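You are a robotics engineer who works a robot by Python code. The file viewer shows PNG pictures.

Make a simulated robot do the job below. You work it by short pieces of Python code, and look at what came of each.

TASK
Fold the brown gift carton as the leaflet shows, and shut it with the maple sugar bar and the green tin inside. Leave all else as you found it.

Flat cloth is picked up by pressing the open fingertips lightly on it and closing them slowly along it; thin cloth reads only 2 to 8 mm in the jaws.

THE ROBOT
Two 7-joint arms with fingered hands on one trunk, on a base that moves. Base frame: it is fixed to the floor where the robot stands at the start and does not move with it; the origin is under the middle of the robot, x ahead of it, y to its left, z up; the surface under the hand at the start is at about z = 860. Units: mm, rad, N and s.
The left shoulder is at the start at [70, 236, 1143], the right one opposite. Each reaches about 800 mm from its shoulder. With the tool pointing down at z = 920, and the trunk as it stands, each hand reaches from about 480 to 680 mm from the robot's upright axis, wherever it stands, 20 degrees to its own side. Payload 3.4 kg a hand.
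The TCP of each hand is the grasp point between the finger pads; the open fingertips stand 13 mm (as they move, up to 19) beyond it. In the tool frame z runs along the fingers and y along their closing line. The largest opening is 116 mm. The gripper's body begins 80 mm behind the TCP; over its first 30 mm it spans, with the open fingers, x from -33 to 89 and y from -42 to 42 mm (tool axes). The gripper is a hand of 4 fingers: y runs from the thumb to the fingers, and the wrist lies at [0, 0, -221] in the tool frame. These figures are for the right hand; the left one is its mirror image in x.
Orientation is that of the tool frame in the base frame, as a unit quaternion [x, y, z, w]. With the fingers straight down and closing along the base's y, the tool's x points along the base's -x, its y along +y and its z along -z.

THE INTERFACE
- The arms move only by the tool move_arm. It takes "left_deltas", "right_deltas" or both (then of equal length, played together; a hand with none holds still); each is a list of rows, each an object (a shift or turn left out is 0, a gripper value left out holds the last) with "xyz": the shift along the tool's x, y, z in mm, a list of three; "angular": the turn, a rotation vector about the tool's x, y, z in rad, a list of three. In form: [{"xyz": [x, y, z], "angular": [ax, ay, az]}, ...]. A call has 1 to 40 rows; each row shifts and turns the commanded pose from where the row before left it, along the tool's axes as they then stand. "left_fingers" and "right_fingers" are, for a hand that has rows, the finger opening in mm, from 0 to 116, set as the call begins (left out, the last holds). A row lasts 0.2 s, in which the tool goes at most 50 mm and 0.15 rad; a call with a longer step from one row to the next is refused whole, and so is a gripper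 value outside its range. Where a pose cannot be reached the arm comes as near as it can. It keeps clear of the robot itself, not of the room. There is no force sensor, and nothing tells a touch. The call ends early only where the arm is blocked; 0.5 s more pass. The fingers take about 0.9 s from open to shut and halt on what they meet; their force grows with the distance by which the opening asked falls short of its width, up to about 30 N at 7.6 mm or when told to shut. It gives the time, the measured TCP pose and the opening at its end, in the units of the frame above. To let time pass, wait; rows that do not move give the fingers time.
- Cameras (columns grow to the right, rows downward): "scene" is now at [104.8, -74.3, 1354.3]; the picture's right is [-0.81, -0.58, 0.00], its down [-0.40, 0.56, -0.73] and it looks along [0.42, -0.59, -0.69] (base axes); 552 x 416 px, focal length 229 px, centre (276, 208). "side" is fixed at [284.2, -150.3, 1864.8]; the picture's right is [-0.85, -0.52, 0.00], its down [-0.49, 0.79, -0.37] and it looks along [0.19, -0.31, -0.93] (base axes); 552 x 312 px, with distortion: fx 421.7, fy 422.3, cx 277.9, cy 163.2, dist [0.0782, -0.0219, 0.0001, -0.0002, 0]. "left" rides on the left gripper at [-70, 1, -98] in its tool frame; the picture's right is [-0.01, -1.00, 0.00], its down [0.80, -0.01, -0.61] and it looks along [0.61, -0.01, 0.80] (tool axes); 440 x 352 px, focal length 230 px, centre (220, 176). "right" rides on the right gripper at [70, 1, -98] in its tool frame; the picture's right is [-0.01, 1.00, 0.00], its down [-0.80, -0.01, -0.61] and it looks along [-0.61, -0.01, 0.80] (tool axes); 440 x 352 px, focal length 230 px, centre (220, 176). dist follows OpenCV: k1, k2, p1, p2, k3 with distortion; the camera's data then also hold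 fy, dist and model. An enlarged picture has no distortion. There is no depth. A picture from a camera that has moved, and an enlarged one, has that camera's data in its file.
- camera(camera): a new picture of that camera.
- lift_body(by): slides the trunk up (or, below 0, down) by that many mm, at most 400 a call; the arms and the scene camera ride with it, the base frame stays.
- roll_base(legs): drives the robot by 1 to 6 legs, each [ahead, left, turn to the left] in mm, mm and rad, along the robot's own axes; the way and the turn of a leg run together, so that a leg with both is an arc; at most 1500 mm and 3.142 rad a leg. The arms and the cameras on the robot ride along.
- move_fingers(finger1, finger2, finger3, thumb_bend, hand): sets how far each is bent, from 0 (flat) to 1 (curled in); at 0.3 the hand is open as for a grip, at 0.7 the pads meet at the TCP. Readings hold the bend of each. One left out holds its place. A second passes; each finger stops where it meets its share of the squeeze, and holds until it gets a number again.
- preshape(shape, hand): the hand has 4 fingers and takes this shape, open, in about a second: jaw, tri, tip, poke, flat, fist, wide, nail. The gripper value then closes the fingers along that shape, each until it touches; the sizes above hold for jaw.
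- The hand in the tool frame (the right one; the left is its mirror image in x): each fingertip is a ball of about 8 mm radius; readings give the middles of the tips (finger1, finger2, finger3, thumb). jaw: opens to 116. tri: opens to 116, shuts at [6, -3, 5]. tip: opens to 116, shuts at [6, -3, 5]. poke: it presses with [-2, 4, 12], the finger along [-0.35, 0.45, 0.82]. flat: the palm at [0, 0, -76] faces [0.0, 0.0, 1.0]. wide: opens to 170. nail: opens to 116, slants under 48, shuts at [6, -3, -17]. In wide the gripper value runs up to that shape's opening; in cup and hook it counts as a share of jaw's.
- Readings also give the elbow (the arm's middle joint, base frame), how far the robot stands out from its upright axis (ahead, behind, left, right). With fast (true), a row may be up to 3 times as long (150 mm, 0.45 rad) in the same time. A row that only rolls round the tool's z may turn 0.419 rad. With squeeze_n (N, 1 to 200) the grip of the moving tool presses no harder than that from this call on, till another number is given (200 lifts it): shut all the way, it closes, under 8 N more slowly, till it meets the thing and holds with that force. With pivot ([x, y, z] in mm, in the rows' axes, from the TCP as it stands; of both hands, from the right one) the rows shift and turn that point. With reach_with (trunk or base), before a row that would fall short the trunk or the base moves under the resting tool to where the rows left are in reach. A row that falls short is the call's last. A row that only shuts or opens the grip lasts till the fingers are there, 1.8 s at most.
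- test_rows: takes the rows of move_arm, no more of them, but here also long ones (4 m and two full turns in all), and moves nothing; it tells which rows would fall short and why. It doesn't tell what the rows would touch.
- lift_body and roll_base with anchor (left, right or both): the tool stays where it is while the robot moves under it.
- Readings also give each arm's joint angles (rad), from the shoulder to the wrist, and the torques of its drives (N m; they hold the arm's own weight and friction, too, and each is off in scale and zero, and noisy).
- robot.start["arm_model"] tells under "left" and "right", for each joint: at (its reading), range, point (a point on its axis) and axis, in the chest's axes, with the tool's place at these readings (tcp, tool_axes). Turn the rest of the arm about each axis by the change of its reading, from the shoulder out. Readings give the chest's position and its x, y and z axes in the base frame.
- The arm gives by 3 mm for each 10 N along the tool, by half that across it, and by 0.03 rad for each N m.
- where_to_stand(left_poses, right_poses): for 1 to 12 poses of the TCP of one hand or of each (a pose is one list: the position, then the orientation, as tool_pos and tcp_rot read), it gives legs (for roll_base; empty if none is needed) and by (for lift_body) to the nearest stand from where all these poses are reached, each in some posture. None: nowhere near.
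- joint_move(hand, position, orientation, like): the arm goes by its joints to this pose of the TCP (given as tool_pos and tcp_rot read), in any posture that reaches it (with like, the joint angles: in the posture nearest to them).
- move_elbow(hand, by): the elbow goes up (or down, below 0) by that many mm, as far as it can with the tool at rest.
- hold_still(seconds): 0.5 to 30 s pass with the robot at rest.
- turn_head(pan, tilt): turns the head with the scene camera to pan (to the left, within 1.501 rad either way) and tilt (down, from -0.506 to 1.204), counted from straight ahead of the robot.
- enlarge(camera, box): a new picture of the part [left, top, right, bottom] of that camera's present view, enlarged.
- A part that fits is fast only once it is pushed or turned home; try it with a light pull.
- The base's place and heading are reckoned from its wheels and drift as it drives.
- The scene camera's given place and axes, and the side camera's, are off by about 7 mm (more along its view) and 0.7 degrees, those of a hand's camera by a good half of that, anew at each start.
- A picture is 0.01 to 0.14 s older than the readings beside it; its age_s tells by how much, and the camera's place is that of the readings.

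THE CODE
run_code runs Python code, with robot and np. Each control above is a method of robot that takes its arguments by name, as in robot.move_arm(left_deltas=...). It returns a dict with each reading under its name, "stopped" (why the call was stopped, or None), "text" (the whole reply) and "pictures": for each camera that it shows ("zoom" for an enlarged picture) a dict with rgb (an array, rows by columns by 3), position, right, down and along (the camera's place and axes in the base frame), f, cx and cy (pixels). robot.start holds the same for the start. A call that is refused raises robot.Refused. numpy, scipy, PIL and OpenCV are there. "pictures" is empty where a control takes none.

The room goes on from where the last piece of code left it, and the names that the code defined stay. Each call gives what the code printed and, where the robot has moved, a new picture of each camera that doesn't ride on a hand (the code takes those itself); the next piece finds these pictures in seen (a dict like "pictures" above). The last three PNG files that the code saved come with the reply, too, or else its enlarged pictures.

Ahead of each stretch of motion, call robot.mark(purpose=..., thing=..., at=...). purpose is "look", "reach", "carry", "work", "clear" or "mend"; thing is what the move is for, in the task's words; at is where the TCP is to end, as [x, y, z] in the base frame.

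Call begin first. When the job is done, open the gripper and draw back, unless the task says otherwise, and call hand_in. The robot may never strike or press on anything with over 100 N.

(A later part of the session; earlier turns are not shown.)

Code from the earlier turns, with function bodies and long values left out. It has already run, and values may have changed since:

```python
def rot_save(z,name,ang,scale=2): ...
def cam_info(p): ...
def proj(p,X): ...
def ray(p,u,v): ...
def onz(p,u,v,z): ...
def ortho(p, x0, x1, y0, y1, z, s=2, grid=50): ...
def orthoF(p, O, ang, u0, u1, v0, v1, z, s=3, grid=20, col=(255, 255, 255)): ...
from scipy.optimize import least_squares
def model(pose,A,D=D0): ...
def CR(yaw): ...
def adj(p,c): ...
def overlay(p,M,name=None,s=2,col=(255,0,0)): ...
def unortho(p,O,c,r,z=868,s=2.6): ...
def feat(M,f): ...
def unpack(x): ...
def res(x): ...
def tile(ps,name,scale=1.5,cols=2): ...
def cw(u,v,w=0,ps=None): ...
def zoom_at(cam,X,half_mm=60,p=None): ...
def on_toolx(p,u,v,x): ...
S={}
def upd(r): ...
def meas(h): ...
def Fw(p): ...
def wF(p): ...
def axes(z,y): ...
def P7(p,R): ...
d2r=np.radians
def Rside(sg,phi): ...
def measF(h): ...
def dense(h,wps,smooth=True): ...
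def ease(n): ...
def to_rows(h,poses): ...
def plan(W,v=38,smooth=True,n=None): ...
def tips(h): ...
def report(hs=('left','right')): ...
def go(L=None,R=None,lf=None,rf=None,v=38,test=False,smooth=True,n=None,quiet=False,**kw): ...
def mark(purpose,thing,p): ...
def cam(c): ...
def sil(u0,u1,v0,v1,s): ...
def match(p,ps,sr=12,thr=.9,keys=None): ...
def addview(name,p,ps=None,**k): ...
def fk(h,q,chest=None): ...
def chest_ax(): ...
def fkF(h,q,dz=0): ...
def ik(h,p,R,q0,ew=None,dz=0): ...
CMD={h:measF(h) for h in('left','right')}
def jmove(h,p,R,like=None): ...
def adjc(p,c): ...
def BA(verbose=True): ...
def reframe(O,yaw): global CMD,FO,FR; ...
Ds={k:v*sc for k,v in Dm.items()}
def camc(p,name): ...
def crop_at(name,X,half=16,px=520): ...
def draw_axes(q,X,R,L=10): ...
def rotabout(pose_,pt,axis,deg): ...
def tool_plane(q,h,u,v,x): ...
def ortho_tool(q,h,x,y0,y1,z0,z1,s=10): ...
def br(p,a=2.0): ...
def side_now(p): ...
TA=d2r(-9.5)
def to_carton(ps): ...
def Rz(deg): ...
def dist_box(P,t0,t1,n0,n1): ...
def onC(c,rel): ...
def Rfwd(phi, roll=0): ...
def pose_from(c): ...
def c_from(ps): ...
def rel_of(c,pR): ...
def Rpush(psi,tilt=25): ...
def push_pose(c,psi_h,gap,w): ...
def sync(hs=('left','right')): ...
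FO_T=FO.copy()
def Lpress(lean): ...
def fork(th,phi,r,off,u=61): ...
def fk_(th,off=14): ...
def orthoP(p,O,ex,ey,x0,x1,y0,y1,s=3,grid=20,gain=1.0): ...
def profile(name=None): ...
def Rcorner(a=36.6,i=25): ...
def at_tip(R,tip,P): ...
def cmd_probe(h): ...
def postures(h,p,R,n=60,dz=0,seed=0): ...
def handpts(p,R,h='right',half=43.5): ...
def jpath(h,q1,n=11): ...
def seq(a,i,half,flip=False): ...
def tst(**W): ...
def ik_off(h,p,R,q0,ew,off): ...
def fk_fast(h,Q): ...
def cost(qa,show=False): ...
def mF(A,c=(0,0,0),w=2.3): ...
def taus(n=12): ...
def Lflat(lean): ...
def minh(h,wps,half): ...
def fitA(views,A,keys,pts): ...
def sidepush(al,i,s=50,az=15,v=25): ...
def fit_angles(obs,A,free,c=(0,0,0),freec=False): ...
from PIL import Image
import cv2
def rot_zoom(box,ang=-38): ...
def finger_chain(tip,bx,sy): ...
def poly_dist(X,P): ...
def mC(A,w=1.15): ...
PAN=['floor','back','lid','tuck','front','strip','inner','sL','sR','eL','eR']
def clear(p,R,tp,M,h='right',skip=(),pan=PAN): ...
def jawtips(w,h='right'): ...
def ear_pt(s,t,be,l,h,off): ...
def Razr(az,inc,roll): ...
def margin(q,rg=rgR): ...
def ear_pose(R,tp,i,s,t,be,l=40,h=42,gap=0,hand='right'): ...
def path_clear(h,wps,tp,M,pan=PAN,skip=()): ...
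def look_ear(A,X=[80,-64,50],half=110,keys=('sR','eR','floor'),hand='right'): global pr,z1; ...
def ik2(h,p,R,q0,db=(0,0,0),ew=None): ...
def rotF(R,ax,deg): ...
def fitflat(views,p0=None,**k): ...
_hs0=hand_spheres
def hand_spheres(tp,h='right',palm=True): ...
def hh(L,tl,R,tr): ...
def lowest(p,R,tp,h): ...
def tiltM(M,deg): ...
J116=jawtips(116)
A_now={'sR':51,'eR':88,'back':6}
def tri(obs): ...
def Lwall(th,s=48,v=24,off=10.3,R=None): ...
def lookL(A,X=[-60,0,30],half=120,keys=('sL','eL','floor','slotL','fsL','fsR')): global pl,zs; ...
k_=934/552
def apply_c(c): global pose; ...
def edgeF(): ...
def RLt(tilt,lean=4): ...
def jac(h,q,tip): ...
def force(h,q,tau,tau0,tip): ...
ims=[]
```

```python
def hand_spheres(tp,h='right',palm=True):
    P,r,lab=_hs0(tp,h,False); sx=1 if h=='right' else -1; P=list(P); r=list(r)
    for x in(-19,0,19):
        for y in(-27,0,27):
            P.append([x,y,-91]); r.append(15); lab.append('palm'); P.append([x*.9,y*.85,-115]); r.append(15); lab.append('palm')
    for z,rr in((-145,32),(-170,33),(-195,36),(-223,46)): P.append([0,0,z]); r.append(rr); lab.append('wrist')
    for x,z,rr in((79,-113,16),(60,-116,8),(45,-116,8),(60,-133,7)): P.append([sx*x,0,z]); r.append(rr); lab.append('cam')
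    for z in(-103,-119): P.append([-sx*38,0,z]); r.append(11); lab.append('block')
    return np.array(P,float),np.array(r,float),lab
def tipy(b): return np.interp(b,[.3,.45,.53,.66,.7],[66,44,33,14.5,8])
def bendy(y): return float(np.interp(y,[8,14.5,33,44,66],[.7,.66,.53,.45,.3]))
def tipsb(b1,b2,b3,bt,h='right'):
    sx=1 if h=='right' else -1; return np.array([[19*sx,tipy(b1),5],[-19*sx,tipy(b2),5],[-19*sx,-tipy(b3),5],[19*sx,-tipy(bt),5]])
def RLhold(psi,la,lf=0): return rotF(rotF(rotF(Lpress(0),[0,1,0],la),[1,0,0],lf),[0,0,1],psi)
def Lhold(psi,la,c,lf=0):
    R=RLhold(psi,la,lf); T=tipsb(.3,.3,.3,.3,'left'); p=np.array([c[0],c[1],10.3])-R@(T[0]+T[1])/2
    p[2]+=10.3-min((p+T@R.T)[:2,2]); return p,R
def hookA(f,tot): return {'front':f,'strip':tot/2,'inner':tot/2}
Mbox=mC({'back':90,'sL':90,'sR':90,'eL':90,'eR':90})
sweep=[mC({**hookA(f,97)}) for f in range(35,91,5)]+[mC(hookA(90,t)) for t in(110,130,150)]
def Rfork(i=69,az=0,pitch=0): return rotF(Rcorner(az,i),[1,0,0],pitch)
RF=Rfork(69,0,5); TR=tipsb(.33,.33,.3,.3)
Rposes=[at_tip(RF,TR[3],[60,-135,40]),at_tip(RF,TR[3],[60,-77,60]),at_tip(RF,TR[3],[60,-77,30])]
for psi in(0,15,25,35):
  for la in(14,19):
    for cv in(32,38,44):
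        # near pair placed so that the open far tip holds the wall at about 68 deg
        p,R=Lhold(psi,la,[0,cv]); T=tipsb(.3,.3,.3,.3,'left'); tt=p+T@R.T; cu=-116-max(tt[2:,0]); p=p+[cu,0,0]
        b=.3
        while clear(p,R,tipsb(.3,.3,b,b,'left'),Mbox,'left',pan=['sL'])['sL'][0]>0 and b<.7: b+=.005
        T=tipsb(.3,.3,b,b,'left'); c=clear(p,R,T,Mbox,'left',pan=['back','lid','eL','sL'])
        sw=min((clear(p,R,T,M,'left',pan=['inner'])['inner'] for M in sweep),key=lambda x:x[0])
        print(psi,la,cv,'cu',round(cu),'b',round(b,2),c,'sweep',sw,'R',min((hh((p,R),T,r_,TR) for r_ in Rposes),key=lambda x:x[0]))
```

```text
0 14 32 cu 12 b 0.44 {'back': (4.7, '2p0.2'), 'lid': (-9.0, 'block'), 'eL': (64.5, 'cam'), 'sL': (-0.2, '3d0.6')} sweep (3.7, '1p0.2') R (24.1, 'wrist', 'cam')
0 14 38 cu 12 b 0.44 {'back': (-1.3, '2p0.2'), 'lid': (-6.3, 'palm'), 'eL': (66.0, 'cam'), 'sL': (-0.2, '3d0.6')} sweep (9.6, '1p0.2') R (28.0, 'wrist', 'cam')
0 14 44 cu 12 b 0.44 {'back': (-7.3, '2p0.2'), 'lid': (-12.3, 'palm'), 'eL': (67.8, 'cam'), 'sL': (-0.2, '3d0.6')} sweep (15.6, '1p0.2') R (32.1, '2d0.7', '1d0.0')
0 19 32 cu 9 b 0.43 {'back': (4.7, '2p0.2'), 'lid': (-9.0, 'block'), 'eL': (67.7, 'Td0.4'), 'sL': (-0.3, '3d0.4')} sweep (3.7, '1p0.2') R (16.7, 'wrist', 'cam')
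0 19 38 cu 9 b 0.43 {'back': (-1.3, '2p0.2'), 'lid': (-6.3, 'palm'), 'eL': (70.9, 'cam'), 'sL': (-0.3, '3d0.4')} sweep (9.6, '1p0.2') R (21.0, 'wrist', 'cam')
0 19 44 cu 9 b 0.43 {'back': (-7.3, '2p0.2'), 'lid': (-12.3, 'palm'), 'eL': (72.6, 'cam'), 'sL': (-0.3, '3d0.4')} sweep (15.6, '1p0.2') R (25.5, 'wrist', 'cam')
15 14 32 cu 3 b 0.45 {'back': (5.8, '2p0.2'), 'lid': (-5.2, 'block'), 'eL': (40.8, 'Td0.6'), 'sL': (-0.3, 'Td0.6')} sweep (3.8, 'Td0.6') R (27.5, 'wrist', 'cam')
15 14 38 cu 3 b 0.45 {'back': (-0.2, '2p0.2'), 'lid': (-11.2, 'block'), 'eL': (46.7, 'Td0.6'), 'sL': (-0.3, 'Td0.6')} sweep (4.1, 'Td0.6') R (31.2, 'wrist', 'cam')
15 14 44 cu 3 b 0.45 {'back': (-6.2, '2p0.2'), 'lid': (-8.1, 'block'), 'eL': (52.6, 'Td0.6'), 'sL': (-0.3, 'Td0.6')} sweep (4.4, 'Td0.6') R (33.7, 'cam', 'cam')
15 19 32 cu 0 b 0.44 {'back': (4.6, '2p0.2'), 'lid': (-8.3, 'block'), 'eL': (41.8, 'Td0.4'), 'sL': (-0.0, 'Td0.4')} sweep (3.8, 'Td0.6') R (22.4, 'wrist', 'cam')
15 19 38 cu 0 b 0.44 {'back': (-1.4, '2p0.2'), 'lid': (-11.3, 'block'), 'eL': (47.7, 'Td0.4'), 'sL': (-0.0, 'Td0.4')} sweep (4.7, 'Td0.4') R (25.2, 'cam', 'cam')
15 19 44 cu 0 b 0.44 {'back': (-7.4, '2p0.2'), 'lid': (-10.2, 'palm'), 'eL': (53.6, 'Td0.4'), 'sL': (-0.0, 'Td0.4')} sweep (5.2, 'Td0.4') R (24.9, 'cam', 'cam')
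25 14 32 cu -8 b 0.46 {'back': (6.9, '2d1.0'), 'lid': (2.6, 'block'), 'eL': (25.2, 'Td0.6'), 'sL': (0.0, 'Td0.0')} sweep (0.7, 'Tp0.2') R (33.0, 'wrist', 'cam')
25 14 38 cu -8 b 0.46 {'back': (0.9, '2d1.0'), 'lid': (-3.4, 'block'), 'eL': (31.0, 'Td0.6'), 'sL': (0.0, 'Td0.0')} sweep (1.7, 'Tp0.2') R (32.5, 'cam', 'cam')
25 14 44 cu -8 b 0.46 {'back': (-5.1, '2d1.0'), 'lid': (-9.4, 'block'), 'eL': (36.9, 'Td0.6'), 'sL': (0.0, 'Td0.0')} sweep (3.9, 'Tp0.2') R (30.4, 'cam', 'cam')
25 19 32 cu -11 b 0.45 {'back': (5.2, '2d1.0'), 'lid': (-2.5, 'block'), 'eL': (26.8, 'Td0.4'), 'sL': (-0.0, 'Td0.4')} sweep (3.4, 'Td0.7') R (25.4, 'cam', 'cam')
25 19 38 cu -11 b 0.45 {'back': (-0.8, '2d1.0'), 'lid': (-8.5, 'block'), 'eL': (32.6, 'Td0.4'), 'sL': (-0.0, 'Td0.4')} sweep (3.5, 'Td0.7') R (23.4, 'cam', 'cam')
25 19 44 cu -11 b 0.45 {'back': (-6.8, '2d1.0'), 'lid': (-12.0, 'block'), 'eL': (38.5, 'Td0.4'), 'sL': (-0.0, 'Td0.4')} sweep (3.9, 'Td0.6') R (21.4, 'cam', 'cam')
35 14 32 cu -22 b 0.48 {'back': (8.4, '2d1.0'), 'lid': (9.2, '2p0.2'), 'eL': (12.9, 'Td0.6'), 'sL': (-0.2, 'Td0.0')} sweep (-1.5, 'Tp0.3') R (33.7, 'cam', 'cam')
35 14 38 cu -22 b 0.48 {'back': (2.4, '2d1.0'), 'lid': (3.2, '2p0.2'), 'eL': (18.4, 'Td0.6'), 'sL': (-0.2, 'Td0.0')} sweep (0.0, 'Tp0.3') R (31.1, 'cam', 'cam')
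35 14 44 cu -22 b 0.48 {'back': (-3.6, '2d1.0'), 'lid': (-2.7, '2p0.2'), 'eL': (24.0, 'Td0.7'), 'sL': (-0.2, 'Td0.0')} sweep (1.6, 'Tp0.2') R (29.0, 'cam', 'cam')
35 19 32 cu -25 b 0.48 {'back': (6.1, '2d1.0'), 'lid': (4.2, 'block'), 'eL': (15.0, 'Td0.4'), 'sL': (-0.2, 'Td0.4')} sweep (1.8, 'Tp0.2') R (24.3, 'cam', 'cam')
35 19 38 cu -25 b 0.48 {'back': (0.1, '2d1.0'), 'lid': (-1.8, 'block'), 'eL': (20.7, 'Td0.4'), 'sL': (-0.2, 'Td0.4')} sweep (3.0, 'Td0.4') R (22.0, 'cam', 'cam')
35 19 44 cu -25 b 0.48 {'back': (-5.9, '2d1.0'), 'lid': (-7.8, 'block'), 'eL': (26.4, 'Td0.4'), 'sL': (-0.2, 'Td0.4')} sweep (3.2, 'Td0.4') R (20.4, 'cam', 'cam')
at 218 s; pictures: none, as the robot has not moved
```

```python
qR=np.array(S['right_joint angles']); qL=np.array(S['left_joint angles'])
for ew in(120,180,240):
    q=qR+[.4,0,-.2,0,.6,0,0]
    for r_ in [at_tip(RF,TR[3],[100,-140,45])]+Rposes:
        q,e,el=ik('right',*r_,q,ew=ew); print(ew,r_[0].round(0),round(e,1),q.round(2),el.round(0))
lh=Lhold(27,16,[-12,30]); print(lh[0],ik('left',*lh,qL,ew=260))
for az,i,P in((30,30,[65,112,-8]),(40,30,[60,105,35]),(50,30,[50,76,52])):
    print(az,ik('right',*at_tip(Rcorner(az,i),J116[0],P),qR))
```

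```text
120 [120. -74.  49.] 49.4 [ 0.86 -0.28 -1.45  1.82  0.55 -2.    2.99] [161. 205. 124.]
120 [ 80. -69.  44.] 23.5 [ 0.94 -0.28 -1.42  1.75  0.6  -2.    2.99] [149. 206. 140.]
120 [ 80. -11.  64.] 34.2 [ 1.02 -0.05 -1.37  1.99  0.74 -2.    2.99] [137. 271. 151.]
120 [ 80. -11.  34.] 22.6 [ 0.93 -0.05 -1.41  1.98  0.62 -2.    2.99] [151. 268. 129.]
180 [120. -74.  49.] 49.4 [ 0.87 -0.28 -1.45  1.82  0.55 -2.    2.99] [160. 205. 124.]
180 [ 80. -69.  44.] 23.5 [ 0.94 -0.28 -1.42  1.75  0.6  -2.    2.99] [149. 206. 141.]
180 [ 80. -11.  64.] 34.2 [ 1.02 -0.05 -1.37  1.99  0.74 -2.    2.99] [137. 271. 151.]
180 [ 80. -11.  34.] 22.6 [ 0.93 -0.05 -1.41  1.98  0.63 -2.    2.99] [151. 268. 129.]
240 [120. -74.  49.] 49.4 [ 0.87 -0.28 -1.45  1.82  0.55 -2.    2.99] [160. 204. 125.]
240 [ 80. -69.  44.] 23.5 [ 0.94 -0.28 -1.42  1.75  0.6  -2.    2.99] [149. 206. 141.]
240 [ 80. -11.  64.] 34.2 [ 1.03 -0.06 -1.37  1.98  0.74 -2.    2.99] [137. 271. 152.]
240 [ 80. -11.  34.] 22.6 [ 0.93 -0.05 -1.41  1.98  0.63 -2.    2.99] [151. 268. 129.]
[-67.3     1.823  33.298] (array([ 1.464,  0.605, -1.59 ,  1.983, -1.925,  1.673,  2.077]), np.float64(0.0009299137210083451), array([   2.374, -274.565,  259.993]))
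30 (array([ 0.313,  0.836, -1.534,  2.479, -0.517, -0.982,  2.631]), np.float64(0.0010775212389137613), array([355.558, 451.737,  93.274]))
40 (array([ 0.181,  0.872, -1.247,  2.503, -0.175, -0.754,  2.27 ]), np.float64(29.765026495510646), array([376.588, 455.194,  95.753]))
50 (array([ 0.394,  0.876, -1.264,  2.503,  0.218, -0.709,  2.052]), np.float64(26.227437404354937), array([339.008, 464.877, 109.996]))
at 218 s; pictures: none, as the robot has not moved
```

```python
def best_ik(h,p,R,q0,db=(0,0,0),ews=(40,100,160,220,280,340)):
    out=[]
    for ew in ews:
        q,e,el=ik(h,np.array(p,float)-db,R,q0,ew=ew-db[2])
        if e<.5: out.append((round(margin(q),2),q.round(2).tolist(),(el+db).round(0).tolist()))
    return sorted(out,key=lambda x:-x[0])[:1]
flip=lambda R:R@np.diag([-1.,-1,1])
Rp2=[at_tip(RF,TR[3],[100,-140,45])]+Rposes
for db in([0,0,0],[0,0,120],[50,0,120],[0,-80,120],[0,0,200]):
    db=np.array(db,float); print('shift',db)
    for nm,F_,dq in(('same',lambda R:R,0),('flip',flip,-2.8)):
        print('  ',nm,[best_ik('right',p,F_(R),qR+[.6,0,-.3,0,.9,0,dq],db) for p,R in(Rp2[0],Rp2[2])])
    print('   back',[best_ik('right',*at_tip(Rcorner(az,i),J116[0],P),qR,db) for az,i,P in((25,35,[65,112,-8]),(45,35,[50,76,52]))])
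    print('   L',best_ik('left',*lh,qL,db),best_ik('left',[50,-190,5],Lflat(40),qL+[0,0,0,0,0,0,-1.5],db))
```

```text
shift [0. 0. 0.]
   same [[], []]
   flip [[(np.float64(0.06), [1.3, -0.34, -1.59, 1.85, 1.01, -1.91, 0.28], [116.0, 199.0, 220.0])], [(np.float64(0.29), [1.55, -0.08, -1.61, 2.0, 1.2, -1.72, 0.25], [101.0, 270.0, 280.0])]]
   back [[(np.float64(0.03), [-0.29, 0.57, -1.03, 2.48, -0.42, -0.99, 2.1], [459.0, 368.0, 49.0])], []]
   L [(np.float64(0.53), [1.83, 0.54, -1.97, 1.98, -1.71, 1.39, 2.15], [3.0, -260.0, 340.0])] [(np.float64(0.16), [1.95, 2.15, -2.27, 2.35, -1.33, 1.15, -1.22], [322.0, -463.0, 220.0])]
shift [  0.   0. 120.]
   same [[(np.float64(0.12), [0.07, -0.28, -1.33, 1.72, -0.38, -1.89, 2.52], [328.0, 165.0, 153.0])], [(np.float64(0.1), [0.08, -0.18, -1.15, 1.89, -0.36, -1.91, 2.33], [326.0, 193.0, 145.0])]]
   flip [[(np.float64(0.14), [0.78, -0.24, -1.7, 1.72, 0.45, -1.87, 0.03], [180.0, 210.0, 220.0])], [(np.float64(0.29), [1.1, -0.04, -1.75, 1.89, 0.73, -1.72, 0.13], [132.0, 274.0, 280.0])]]
   back [[(np.float64(0.43), [-0.32, 0.55, -1.01, 2.08, -0.61, -0.64, 2.34], [464.0, 362.0, 169.0])], [(np.float64(0.23), [-0.47, 0.44, -0.7, 2.29, 0.27, -0.72, 1.25], [491.0, 333.0, 169.0])]]
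   L [(np.float64(0.58), [1.33, 0.54, -1.81, 1.84, -2.12, 1.43, 2.12], [6.0, -260.0, 340.0])] [(np.float64(0.01), [1.73, 1.75, -2.56, 2.08, -1.12, 0.59, -1.55], [231.0, -473.0, 377.0])]
shift [ 50.   0. 120.]
   same [[(np.float64(0.08), [0.21, -0.33, -1.25, 1.6, -0.27, -1.84, 2.5], [340.0, 162.0, 164.0])], [(np.float64(0.14), [0.15, -0.26, -1.04, 1.75, -0.33, -1.84, 2.25], [351.0, 178.0, 155.0])]]
   flip [[(np.float64(0.16), [0.76, -0.24, -1.59, 1.6, 0.4, -1.81, -0.13], [230.0, 209.0, 220.0])], [(np.float64(0.34), [1.09, -0.04, -1.67, 1.75, 0.72, -1.66, -0.03], [182.0, 275.0, 280.0])]]
   back [[(np.float64(0.51), [-0.32, 0.38, -0.85, 2.0, -0.35, -0.6, 2.0], [506.0, 323.0, 153.0])], [(np.float64(0.34), [-0.36, 0.28, -0.63, 2.18, 0.38, -0.83, 1.11], [510.0, 299.0, 149.0])]]
   L [(np.float64(0.63), [1.33, 0.52, -1.77, 1.66, -2.09, 1.38, 1.97], [54.0, -253.0, 340.0])] [(np.float64(0.58), [-0.52, 0.74, 0.25, 1.93, -1.69, 1.32, -1.39], [343.0, -402.0, 220.0])]
shift [  0. -80. 120.]
   same [[(np.float64(0.1), [0.02, -0.05, -1.23, 2.02, -0.37, -1.91, 2.4], [352.0, 143.0, 135.0])], [(np.float64(0.11), [-0.0, 0.01, -1.0, 2.13, -0.33, -1.9, 2.18], [355.0, 160.0, 134.0])]]
   flip [[(np.float64(0.3), [1.36, -0.1, -1.98, 2.02, 0.9, -1.55, 0.43], [109.0, 186.0, 340.0])], [(np.float64(0.38), [1.36, 0.2, -1.91, 2.13, 0.84, -1.54, 0.23], [124.0, 265.0, 340.0])]]
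   back [[(np.float64(0.34), [-0.7, 0.44, -0.47, 2.17, 0.09, -0.4, 1.47], [539.0, 247.0, 197.0])], [(np.float64(0.17), [-0.72, 0.2, -0.23, 2.34, 0.74, -0.93, 0.61], [538.0, 190.0, 186.0])]]
   L [(np.float64(0.58), [1.35, 0.25, -1.82, 1.58, -2.04, 1.42, 2.15], [0.0, -260.0, 340.0])] [(np.float64(0.34), [-0.51, 0.22, 0.25, 2.17, -2.14, 1.57, -1.36], [352.0, -371.0, 161.0])]
shift [  0.   0. 200.]
   same [[(np.float64(0.19), [0.09, -0.21, -1.36, 1.53, -0.32, -1.67, 2.65], [326.0, 184.0, 227.0])], [(np.float64(0.3), [0.05, -0.1, -1.16, 1.72, -0.34, -1.67, 2.42], [340.0, 211.0, 219.0])]]
   flip [[(np.float64(0.19), [0.1, -0.21, -1.37, 1.53, -0.31, -1.67, -0.49], [325.0, 184.0, 227.0])], [(np.float64(0.34), [0.72, 0.01, -1.68, 1.72, 0.35, -1.66, -0.1], [195.0, 273.0, 280.0])]]
   back [[(np.float64(0.35), [-0.26, 0.47, -1.04, 1.75, -0.88, -0.46, 2.65], [449.0, 345.0, 237.0])], [(np.float64(0.52), [-0.43, 0.41, -0.72, 2.0, 0.38, -0.49, 1.11], [483.0, 328.0, 244.0])]]
   L [(np.float64(0.46), [0.96, 0.5, -1.61, 1.65, -2.41, 1.42, 2.0], [40.0, -256.0, 340.0])] [(np.float64(0.56), [-0.59, 0.56, 0.21, 1.82, -1.81, 1.24, -1.61], [333.0, -371.0, 280.0])]
at 218 s; pictures: none, as the robot has not moved
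```

```python
print(S['trunk travel left (down, up)'])
TLh=tipsb(.66,.66,.53,.53,'left'); leadL=(TLh[0]+TLh[1])/2
def chain_tip(f,tot,l=46,off=9.15,u=0):
    f,t1,t2=d2r(f),d2r(f+tot/2),d2r(f+tot); v=-67.2-64.6*np.cos(f)-6.1*np.cos(t1)-l*np.cos(t2)-off*np.sin(t2); w=1.15+64.6*np.sin(f)+6.1*np.sin(t1)+l*np.sin(t2)-off*np.cos(t2)
    return np.array([u,v,w])
for dz in(0,170):
  for lean,yaw in((25,0),(35,0),(30,15),(30,-15)):
    R=rotF(Lflat(lean),[0,0,1],yaw); out=[]
    for P in([52,-215,-8],chain_tip(45,90,u=35),chain_tip(0,183,u=15)):
        out.append(best_ik('left',*at_tip(R,leadL,P),qL+[0,.6,0,.6,0,-.5,-1.8],np.array([0,0,dz])))
    print(dz,lean,yaw,out)
```

```text
[-651.0, 289.0]
0 25 0 [[(np.float64(0.06), [2.31, 2.27, -2.45, 2.46, -1.7, 1.51, -0.97], [318.0, -441.0, 160.0])], [], [(np.float64(0.1), [0.04, 0.84, -0.14, 2.41, -1.93, 1.67, -0.51], [185.0, -388.0, 100.0])]]
0 35 0 [[(np.float64(0.14), [2.24, 2.33, -2.38, 2.37, -1.53, 1.44, -1.14], [338.0, -435.0, 160.0])], [], [(np.float64(0.11), [-0.13, 0.46, 0.13, 2.4, -2.01, 1.84, -0.77], [240.0, -323.0, 41.0])]]
0 30 15 [[], [], []]
0 30 -15 [[(np.float64(0.18), [2.06, 2.03, -2.3, 2.34, -1.42, 1.35, -1.28], [287.0, -468.0, 220.0])], [(np.float64(0.09), [0.22, 0.77, -0.01, 2.42, -1.59, 1.9, -0.6], [152.0, -369.0, 100.0])], [(np.float64(0.2), [0.05, 0.83, -0.11, 2.31, -1.77, 1.68, -0.82], [183.0, -387.0, 100.0])]]
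170 25 0 [[(np.float64(0.44), [-0.55, 0.29, 0.34, 2.07, -2.29, 1.56, -1.48], [356.0, -312.0, 221.0])], [(np.float64(0.17), [-0.28, 0.54, -0.09, 2.34, -2.29, 1.64, -0.82], [271.0, -344.0, 221.0])], [(np.float64(0.43), [-0.25, 0.56, -0.21, 2.08, -2.33, 1.4, -0.92], [264.0, -344.0, 221.0])]]
170 35 0 [[(np.float64(0.45), [-0.54, 0.29, 0.42, 1.96, -2.08, 1.56, -1.61], [354.0, -313.0, 221.0])], [(np.float64(0.2), [-0.39, 0.47, 0.07, 2.31, -2.13, 1.54, -0.98], [301.0, -339.0, 221.0])], [(np.float64(0.48), [-0.34, 0.52, -0.07, 2.03, -2.15, 1.32, -1.11], [286.0, -343.0, 221.0])]]
170 30 15 [[(np.float64(0.01), [1.54, 1.6, -2.56, 2.09, -1.72, 0.27, -0.75], [195.0, -466.0, 431.0])], [(np.float64(0.1), [-0.4, -0.05, 0.14, 2.41, -2.64, 1.78, -1.06], [347.0, -209.0, 193.0])], [(np.float64(0.37), [-0.4, 0.49, -0.11, 2.14, -2.38, 1.26, -0.78], [303.0, -339.0, 221.0])]]
170 30 -15 [[(np.float64(0.56), [-0.59, 0.78, 0.14, 1.95, -1.87, 1.31, -1.55], [302.0, -410.0, 280.0])], [(np.float64(0.27), [-0.23, 0.55, -0.05, 2.24, -2.11, 1.68, -1.1], [258.0, -344.0, 221.0])], [(np.float64(0.54), [-0.19, 0.57, -0.19, 1.98, -2.14, 1.47, -1.24], [248.0, -343.0, 221.0])]]
at 218 s; pictures: none, as the robot has not moved
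```

```python
print('tin',wF(np.array(FO_T)+255*np.array([np.sin(TA),-np.cos(TA),0])-62*np.array([np.cos(TA),np.sin(TA),0])).round(0),'bar',wF(np.array(FO_T)+358*np.array([np.sin(TA),-np.cos(TA),0])-78*np.array([np.cos(TA),np.sin(TA),0])).round(0))
RHk=rotF(Lflat(30),[0,0,1],-10)
def track(h,poses,q,db,ew):
    ms=[]
    for p,R in poses:
        q,e,el=ik(h,np.array(p)-db,R,q,ew=ew); ms.append(round(margin(q),2) if e<.5 else -round(e))
    return ms
Lps=[at_tip(RHk,leadL,P) for P in([45,-215,-8],chain_tip(45,90,u=25),chain_tip(0,183,u=10))]
Rb=[at_tip(Rcorner(az,i),J116[0],P) for az,i,P in((25,35,[65,112,-8]),(45,35,[50,76,52]))]
for du in(0,60,110):
  for dz in(0,100,170):
    db=np.array([du,0,dz],float)
    print(du,dz,'Lhook',track('left',Lps,qL+[0,.6,0,.6,0,-.5,-1.8],db,230-dz*.5),'Lhold',track('left',[lh],qL,db,230-dz*.5),'Rback',track('right',Rb,qR,db,50),'Rfork',track('right',Rp2,qR,db,80),'flip',track('right',[(p,flip(R)) for p,R in Rp2],qR+[.6,0,-.3,0,.9,0,-2.8],db,200-dz*.5))
```

```text
tin [-48. 406.   1.] bar [-19. 507.   1.]
0 0 Lhook [np.float64(0.17), np.float64(0.1), np.float64(0.19)] Lhold [np.float64(0.24)] Rback [np.float64(0.03), -31] Rfork [-49, -23, -34, -23] flip [np.float64(0.04), np.float64(0.1), np.float64(0.03), np.float64(0.12)]
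0 100 Lhook [np.float64(0.01), np.float64(0.15), np.float64(0.35)] Lhold [np.float64(0.39)] Rback [np.float64(0.35), np.float64(0.16)] Rfork [np.float64(0.01), np.float64(0.09), np.float64(0.03), np.float64(0.05)] flip [np.float64(0.12), np.float64(0.16), np.float64(0.2), np.float64(0.29)]
0 170 Lhook [np.float64(0.52), np.float64(0.28), np.float64(0.53)] Lhold [np.float64(0.47)] Rback [np.float64(0.09), np.float64(0.4)] Rfork [np.float64(0.01), np.float64(0.01), np.float64(0.01), np.float64(0.01)] flip [np.float64(0.15), np.float64(0.17), np.float64(0.32), np.float64(0.37)]
60 0 Lhook [np.float64(0.04), np.float64(0.34), np.float64(0.43)] Lhold [np.float64(0.28)] Rback [np.float64(0.15), np.float64(0.06)] Rfork [-12, np.float64(0.01), np.float64(0.01), np.float64(0.01)] flip [np.float64(0.1), np.float64(0.12), np.float64(0.1), np.float64(0.19)]
60 100 Lhook [np.float64(0.56), np.float64(0.39), np.float64(0.57)] Lhold [np.float64(0.44)] Rback [np.float64(0.46), np.float64(0.3)] Rfork [np.float64(0.12), np.float64(0.11), np.float64(0.11), np.float64(0.2)] flip [np.float64(0.14), np.float64(0.15), np.float64(0.27), np.float64(0.36)]
60 170 Lhook [np.float64(0.75), np.float64(0.5), np.float64(0.74)] Lhold [np.float64(0.5)] Rback [np.float64(0.13), np.float64(0.53)] Rfork [np.float64(0.07), np.float64(0.14), np.float64(0.19), np.float64(0.15)] flip [np.float64(0.15), np.float64(0.14), np.float64(0.36), np.float64(0.35)]
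110 0 Lhook [np.float64(0.59), np.float64(0.55), np.float64(0.65)] Lhold [np.float64(0.33)] Rback [np.float64(0.28), np.float64(0.22)] Rfork [np.float64(0.01), np.float64(0.01), np.float64(0.01), np.float64(0.01)] flip [np.float64(0.1), np.float64(0.09), np.float64(0.16), np.float64(0.25)]
110 100 Lhook [np.float64(0.76), np.float64(0.6), np.float64(0.79)] Lhold [np.float64(0.49)] Rback [np.float64(0.51), np.float64(0.45)] Rfork [np.float64(0.06), np.float64(0.01), np.float64(0.18), np.float64(0.25)] flip [np.float64(0.12), np.float64(0.1), np.float64(0.32), np.float64(0.32)]
110 170 Lhook [np.float64(0.9), np.float64(0.71), np.float64(0.96)] Lhold [np.float64(0.5)] Rback [np.float64(0.2), np.float64(0.66)] Rfork [np.float64(0.1), np.float64(0.02), np.float64(0.27), np.float64(0.28)] flip [np.float64(0.12), np.float64(0.08), np.float64(0.31), np.float64(0.3)]
at 218 s; pictures: none, as the robot has not moved
```

```python
J50L=jawtips(50,'left')
b1=ear_pose(RLt(29,5),J50L,1,-1,58,125,gap=0,l=42,h=42,hand='left'); b2=ear_pose(RLt(25,6),J50L,1,-1,58,90,gap=8,hand='left')
wl=[b1,b2,(b2[0]+[5,-35,14],RLt(18,8))]
print([w[0].round(0) for w in wl],path_clear('left',wl,J50L,mC({'sL':58,'eL':90}),pan=['sL','eL','front','floor'])); print(tst(L=wl))
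mark('clear','left ear of the carton',wl[-1][0])
go(L=[(CMD['left'][0]+[0,-2,0],CMD['left'][1])],n=2,lf=50,squeeze_n=200,quiet=True)
go(L=wl,v=26)
before={h:measF(h)[0] for h in('left','right')}
mark('reach','front wall of the carton',wl[-1][0])
r=upd(robot.lift_body(by=170,anchor='both')); print(r['text'][:200]); print({h:(measF(h)[0]-before[h]).round(1) for h in before}); report()
lookL({'sL':58,'eL':90},X=[-20,-60,10],half=190,keys=PAN+['fsL','fsR','slotL'])
```

```text
[array([-105.,  -66.,   45.]), array([-106., -100.,   47.]), array([-101., -135.,   61.])] [('eL', 7.8, '2d0.4'), ('eL', 1.6, '2d0.0'), ('eL', 29.7, '2d0.0'), ('eL', 42.9, '2d0.0')]
every row is in reach
t 221.3 6 rows
left pos [-101.  -134.5   61.4] err [-0.2  0.7  0.7] rot [-0.05  0.23  0.01] w 49.8 bend [0.53, 0.53, 0.53, 0.53] elbow [  52. -372.  272.]
   tips [[-67.9, -153.0, 64.2], [-68.6, -115.0, 69.2], [-131.7, -115.0, 49.1], [-129.9, -152.5, 44.8]]
   q [1.471, 1.028, -1.491, 1.646, -1.297, 1.667, 0.887] tau [8.28, -0.18, 9.59, -1.23, 0.43, 0.28, -0.03]
t: 224.3
left_tool_pos: [452.6, -147.2, 920.5]
left_tcp_rot: [-0.689, 0.705, 0.065, -0.156]
left_width: 49.8
left_shape: jaw
left_bend: [0.53, 0.53, 0.53, 0.53]
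left_fingertips: [[-19.3, 32.4, 4.8], [
{'left': array([ 0.4, -0.1, -0.5]), 'right': array([-1.2, -0.6,  0.7])}
left pos [-100.6 -134.6   60.9] err [0.2 0.6 0.2] rot [-0.12  0.15 -0.01] w 49.8 bend [0.53, 0.53, 0.53, 0.53] elbow [  43. -349.  387.]
   tips [[-67.5, -153.0, 63.8], [-68.2, -115.0, 68.7], [-131.3, -115.1, 48.6], [-129.5, -152.6, 44.3]]
   q [1.227, 0.904, -1.658, 1.44, -1.414, 1.323, 0.73] tau [7.98, 1.47, 9.01, -0.15, 0.35, 0.09, 0.0]
right pos [-15.1  27.9  26.1] err [ 2.1 -1.9  7.7] rot [-0.02 -0.01  0.08] w 116.0 bend [0.3, 0.3, 0.3, 0.28] elbow [267. 316. 205.]
   tips [[-42.4, 90.2, 34.1], [-12.1, 95.3, 10.3], [5.7, -35.6, 10.3], [-22.7, -39.7, 33.6]]
   q [0.424, 0.204, -1.339, 1.735, -0.101, -1.265, 2.613] tau [1.32, 1.61, -0.61, -1.62, 1.19, -0.53, 0.03]
at 224 s; pictures: scene, side, a.png
```

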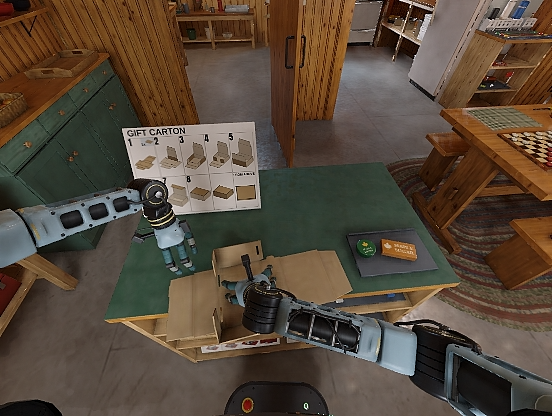

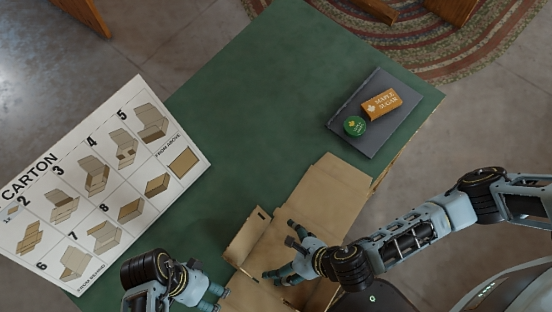

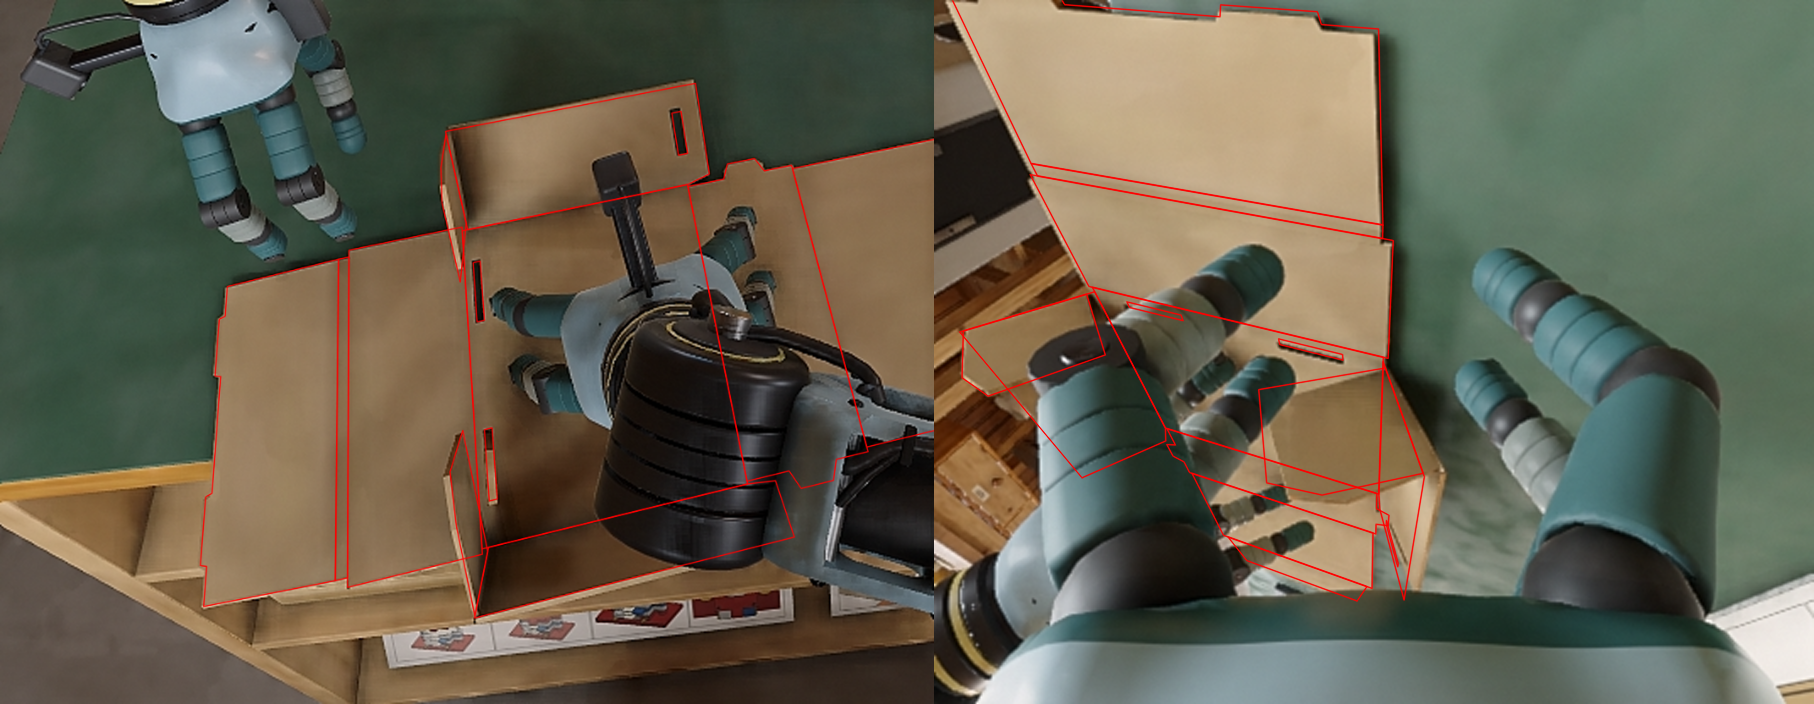

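```python
A_now.update(sL=54.5,eL=89,sR=51,eR=88.5,back=0)
Ds.update(Hf=64.6,Ls=6.1,Li=61.9)
J36=jawtips(36,'left'); J0=jawtips(0,'left')
def lead(T): return (np.array(T[0])+T[1])/2
RHk=rotF(Lflat(30),[0,0,1],-6)
def hookpose(f,tot,T,u,l=50,R=None): return at_tip(RHk if R is None else R,lead(T),chain_tip(f,tot,l=l,u=u))
pre=at_tip(RHk,lead(J36),[52,-222,-17]); under=at_tip(RHk,lead(J36),[52,-188,-16])
mid=(np.array([-10,-205,70.]),rotF(Lflat(22),[0,0,1],45))
wl=[mid,(pre[0]+[0,-22,45],RHk),(pre[0]+[0,-14,6],RHk),under]
print(path_clear('left',wl,J36,mC(A_now))); print(tst(L=wl))
ph1=[hookpose(f,t,J36,u) for f,t,u in((4,4,52),(20,14,50),(38,30,44),(52,46,34),(57,62,24),(54,80,14))]
ph2=[hookpose(f,t,J0,u) for f,t,u in((47,98,10),(36,120,8),(26,145,6),(19,168,5),(15,181,5))]
for (f,t),a,T in zip(((4,4),(20,14),(38,30),(52,46),(57,62),(54,80),(47,98),(36,120),(26,145),(19,168),(15,181)),ph1+ph2,[J36]*6+[J0]*5):
    M=mC({**A_now,**hookA(f,t)}); print(f,t,a[0].round(0),clear(*a,T,M,'left',pan=['inner','eR','eL']),hh(a,T,measF('right'),J116),'tip',M['inner'][3,1:].round(0))
print(tst(L=wl+ph1+ph2))
```

```text
[('eL', 46.0, '3d0.0'), ('inner', 48.7, 'Td0.0'), ('inner', 48.5, 'Td0.0'), ('inner', 49.7, 'Td0.0'), ('inner', 49.7, '1d0.0'), ('inner', 49.8, '1d0.0'), ('inner', 50.5, '2d0.0'), ('inner', 47.8, '2d0.0'), ('inner', 46.0, '2d0.0'), ('inner', 46.1, '2d0.0'), ('inner', 46.7, '2d0.0'), ('inner', 47.1, '2d0.0'), ('inner', 46.9, '2d0.0'), ('inner', 46.3, '2d0.0'), ('inner', 43.8, '1d0.0'), ('inner', 35.1, '1d0.0'), ('inner', 3.1, '3d0.0'), ('inner', 0.1, '3d0.0'), ('inner', -2.8, '1d0.6')]
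every row is in reach
4 4 [  54. -169.   22.] {'inner': (-7.6, '1d0.4'), 'eR': (67.4, 'Td0.3'), 'eL': (100.1, 'Td0.3')} (96.4, 'Td0.0', '3d0.1') tip [-202.   15.]
20 14 [  52. -160.   64.] {'inner': (-0.9, '1d0.0'), 'eR': (62.7, '3d0.1'), 'eL': (98.0, 'Td0.0')} (94.7, 'Td0.0', 'Td0.9') tip [-187.   62.]
38 30 [  46. -129.  106.] {'inner': (-1.5, '1d0.0'), 'eR': (44.7, '3d0.0'), 'eL': (98.0, 'Td0.0')} (75.8, 'Td0.0', 'Td1.0') tip [-146.  106.]
52 46 [ 36. -91. 126.] {'inner': (-1.6, '1d0.0'), 'eR': (47.6, '3d0.0'), 'eL': (86.4, '1d0.0')} (52.9, 'Td0.0', 'palm') tip [-99. 122.]
57 62 [ 26. -66. 127.] {'inner': (-1.4, '1d0.0'), 'eR': (38.8, '2d0.0'), 'eL': (70.6, '1d0.0')} (33.9, 'Td0.0', 'palm') tip [-71. 118.]
54 80 [ 16. -57. 119.] {'inner': (-1.2, '1d0.0'), 'eR': (37.5, '2d0.0'), 'eL': (56.2, '1d0.0')} (22.5, '3d0.0', 'palm') tip [-59. 106.]
47 98 [ 10. -71.  99.] {'inner': (-0.9, '1d0.0'), 'eR': (33.3, '2d0.0'), 'eL': (46.3, '1d0.0')} (28.2, 'Td0.0', 'Td1.0') tip [-57.  92.]
36 120 [  8. -72.  82.] {'inner': (-0.7, '1d0.0'), 'eR': (25.5, '2d0.0'), 'eL': (35.5, '1d0.0')} (21.3, 'Td0.0', 'Td0.9') tip [-59.  72.]
26 145 [  6. -72.  61.] {'inner': (-0.3, '1d0.0'), 'eR': (14.6, '3d0.0'), 'eL': (22.2, '1d0.0')} (12.4, 'Td0.0', 'Td0.4') tip [-60.  46.]
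19 168 [  5. -72.  39.] {'inner': (-0.3, '2d0.0'), 'eR': (7.9, '3d0.1'), 'eL': (18.6, 'Td0.0')} (7.4, 'Td0.1', 'Td0.3') tip [-62.  20.]
15 181 [  5. -73.  27.] {'inner': (-0.7, '2d0.0'), 'eR': (7.6, '3d0.3'), 'eL': (18.6, 'Td0.3')} (6.6, 'Td0.4', 'Td0.3') tip [-65.   6.]
every row is in reach
at 224 s; pictures: scene, side
```

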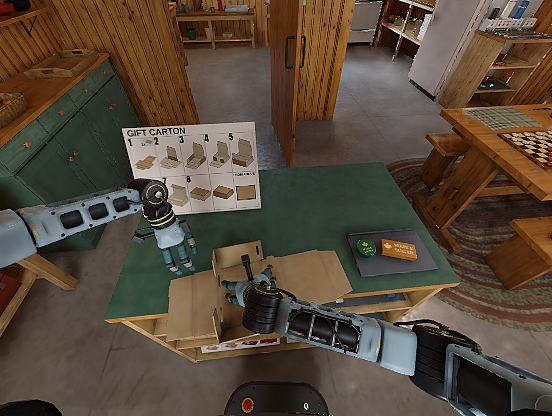

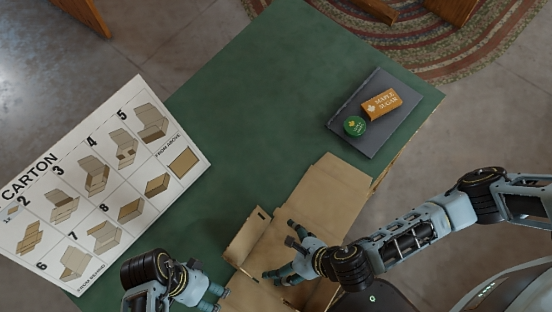

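```python
J44=jawtips(44,'left')
pre=at_tip(RHk,lead(J44),[52,-232,-14]); under=at_tip(RHk,lead(J44),[52,-189,-14.5])
wl=[mid,(pre[0]+[0,-12,40],RHk),pre,under]
print(path_clear('left',wl,J44,mC(A_now))[-5:]); t_=tst(L=wl); print(t_)
ph1=[hookpose(f,t,J44,u) for f,t,u in((7,6,52),(22,16,50),(38,30,44),(50,46,34),(54,62,24),(50,78,16))]
print([hh(a,J44,measF('right'),J116) for a in ph1[-2:]])
mark('reach','front wall of the carton',under[0]); go(L=wl,lf=44,v=36)
pl=cam('left'); zs=zoom_at('scene',Fw([30,-180,0]),90); tile([zs,br(pl,1.3)],'a.png',1.6,2)
```

```text
[('inner', 42.1, '1d0.0'), ('inner', 33.1, '1d0.0'), ('inner', 5.6, '3d0.0'), ('inner', 4.1, '1d0.1'), ('inner', -4.6, '1d0.4')]
every row is in reach
[(33.9, '3d0.0', 'palm'), (26.3, '3d0.0', 'palm')]
t 229.0 20 rows
left pos [  54.2 -165.6    4.2] err [-0.3  0.  -0.6] rot [-0.14  0.12  0.19] w 43.0 bend [0.55, 0.55, 0.55, 0.56] elbow [ 167. -453.  415.]
   tips [[32.9, -187.7, -15.0], [70.8, -191.4, -14.8], [75.9, -138.9, 14.2], [37.9, -135.5, 14.8]]
   q [0.901, 1.468, -1.824, 2.056, -1.534, 0.476, -1.131] tau [3.44, 3.48, 6.03, 1.09, 0.4, -0.44, -0.1]
at 229 s; pictures: scene, side, a.png
```

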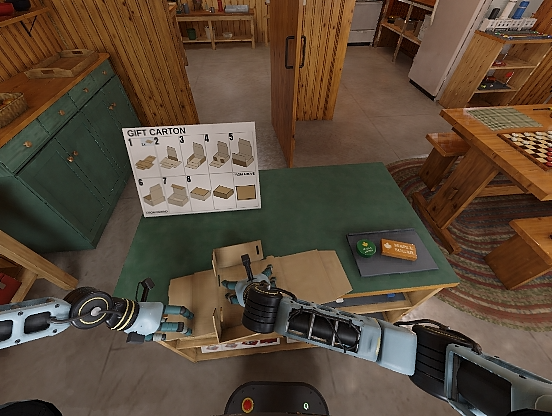

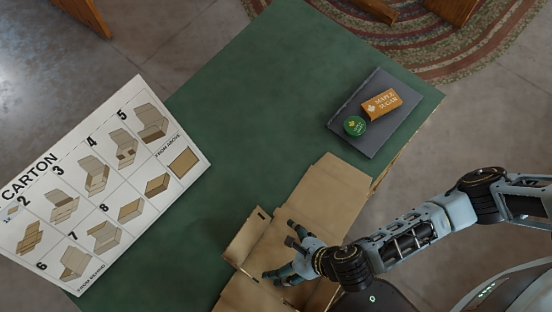

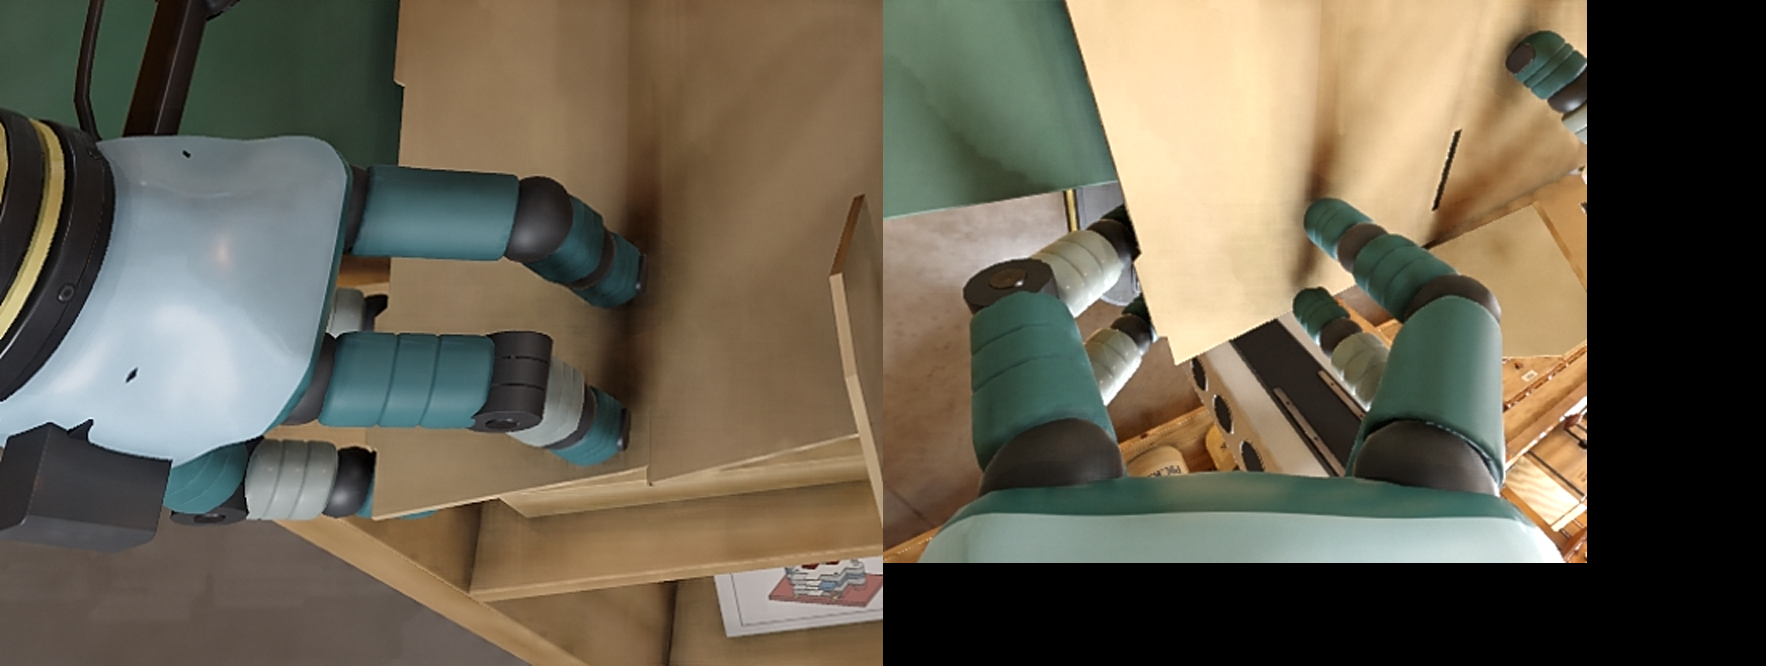

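```python
ph2=[hookpose(f,t,J0,u) for f,t,u in((42,98,10),(31,120,8),(22,145,6),(17,168,5),(14,180,5))]
t_=tst(L=ph1+ph2); print(t_)
def lookH(A,X=[0,-100,50],half=130,keys=('front','strip','inner','eR','eL','floor'),hand='left'):
    global zs,pl
    zs=zoom_at('scene',Fw(X),half); pl=cam(hand); M=mF({**A_now,**A},w=1.15); M={k:M[k] for k in keys}
    Image.fromarray(np.hstack([cv2.resize(overlay(camc(zs,'scene'),M),(934,704)),overlay(camc(pl,hand),M)])).save('a.png')
if t_.startswith('every'):
    mark('work','front wall of the carton',ph1[-1][0]); go(L=ph1,v=24)
    lookH(hookA(50,78))
```

```text
every row is in reach
t 231.6 11 rows
left pos [ 17.3 -62.  122.6] err [-1.2 -0.1  1.5] rot [-0.25  0.12  0.19] w 42.7 bend [0.56, 0.55, 0.55, 0.56] elbow [ 127. -432.  417.]
   tips [[-3.4, -83.5, 104.5], [33.9, -87.8, 103.6], [39.0, -35.2, 132.5], [1.0, -31.8, 133.1]]
   q [1.112, 1.339, -1.62, 2.271, -1.689, 0.813, -0.595] tau [4.58, 1.48, 7.95, 1.17, 0.29, -0.82, -0.04]
at 232 s; pictures: scene, side, a.png
```

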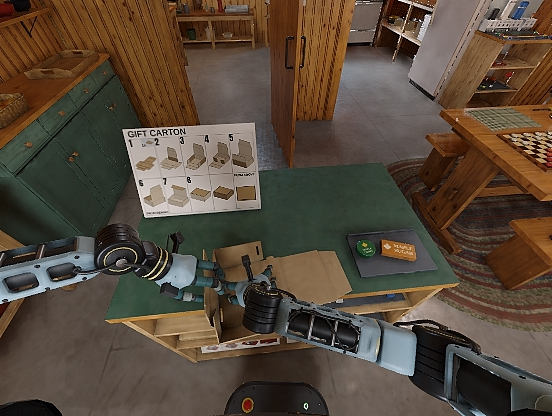

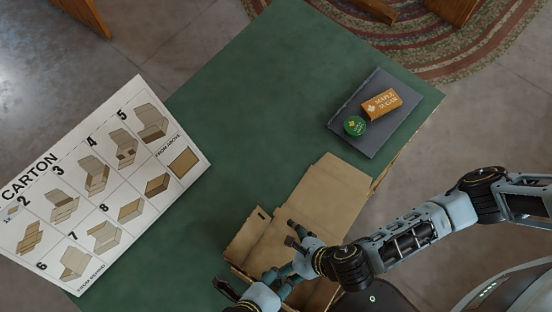

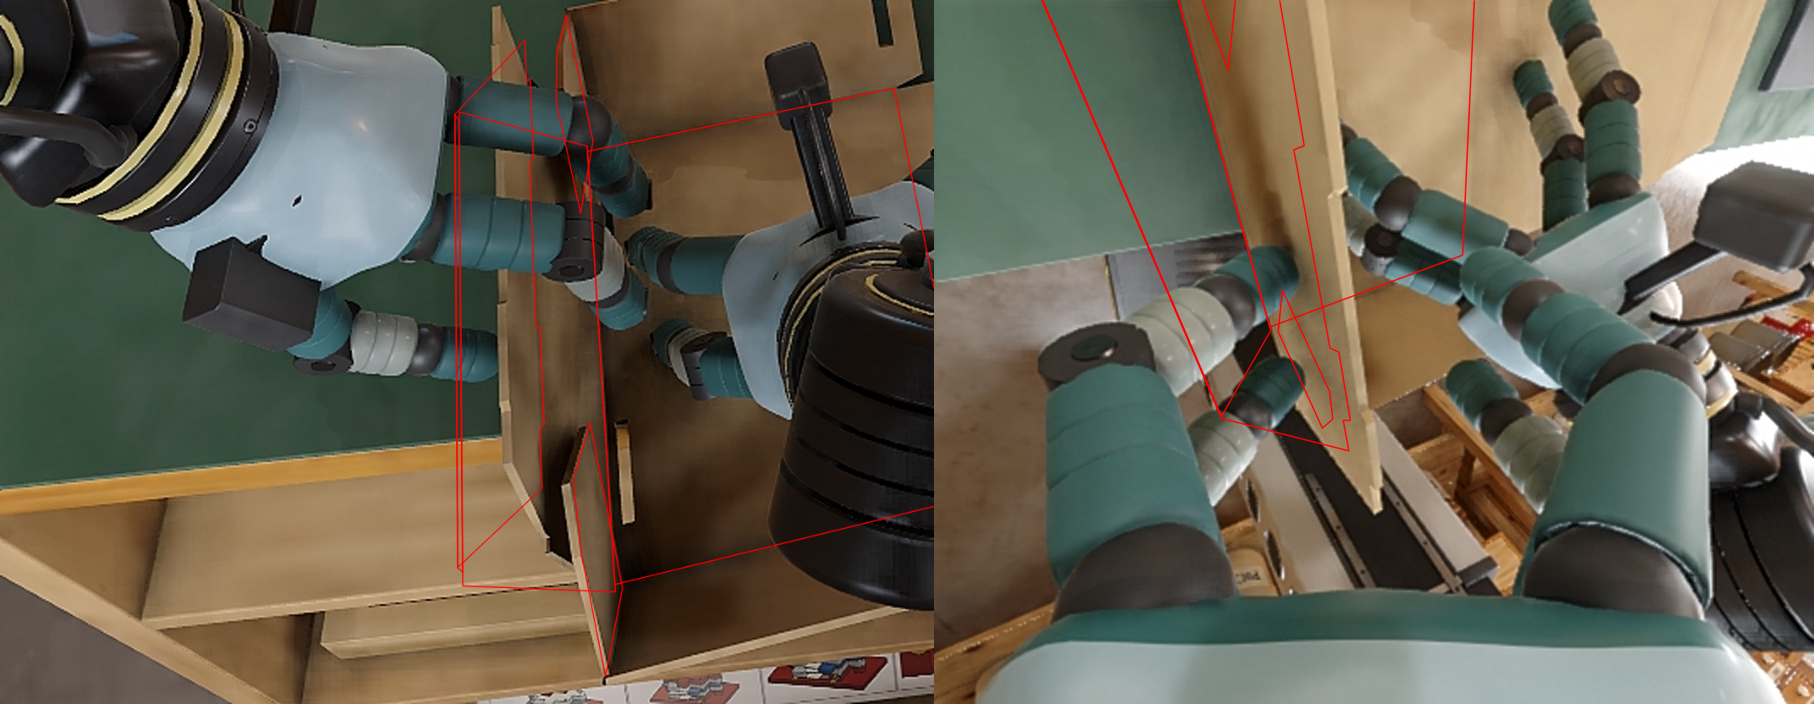

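```python
q1=camc(zs,'scene'); ql=camc(pl,'left')
def fit2(obs,A,free,w=1.15):
    def rs(x):
        Mx=mF({**A,**dict(zip(free,x))},w=w); return np.concatenate([(proj(q,feat(Mx,f))-uv)*np.linalg.norm(feat(Mx,f)-q['position'])/q['f'] for q,f,uv in obs])
    s=least_squares(rs,[A.get(k,0) for k in free]); print(dict(zip(free,s.x.round(1).tolist())),'res',s.fun.round(1)); return dict(zip(free,s.x))
x=fit2([(q1,('inner',10),np.array([506,462])/k_),(q1,('inner',1),np.array([497,8])/k_),(q1,('front',2),np.array([549,551])/k_),(ql,('inner',10),np.array([1377-934,511])/2)],{**A_now,'front':80,'strip':5,'inner':5},['front','strip','inner'])
z2=zoom_at('scene',Fw([85,-75,70]),45); z3=zoom_at('side',Fw([-60,-75,70]),70); pr=cam('right')
M=mF({**A_now,**x},w=1.15); M={k:M[k] for k in('front','strip','inner','eR','eL')}
tile([{'rgb':overlay(camc(z2,'scene'),M,s=1)},{'rgb':overlay(side_now(z3),M,s=1)},{'rgb':overlay(camc(pr,'right'),M,s=1)},z2],'a.png',1.6,2)
print(force('left',S['left_joint angles'],S['left_joint torques'],[4.4,1.5,7.6,1.2,0.35,-0.4,-0.05],[0,30,5]))
```

```text
{'front': 81.1, 'strip': 10.9, 'inner': -0.0} res [ 0.7  0.9 -0.2 -1.3  0.1  0.1 -1.  -0.4]
(array([-1. ,  1.6, -0.5]), array([ 0.2, -0.4,  0.1, -0. , -0. ,  0.1, -0. ]))
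at 232 s; pictures: a.png
```

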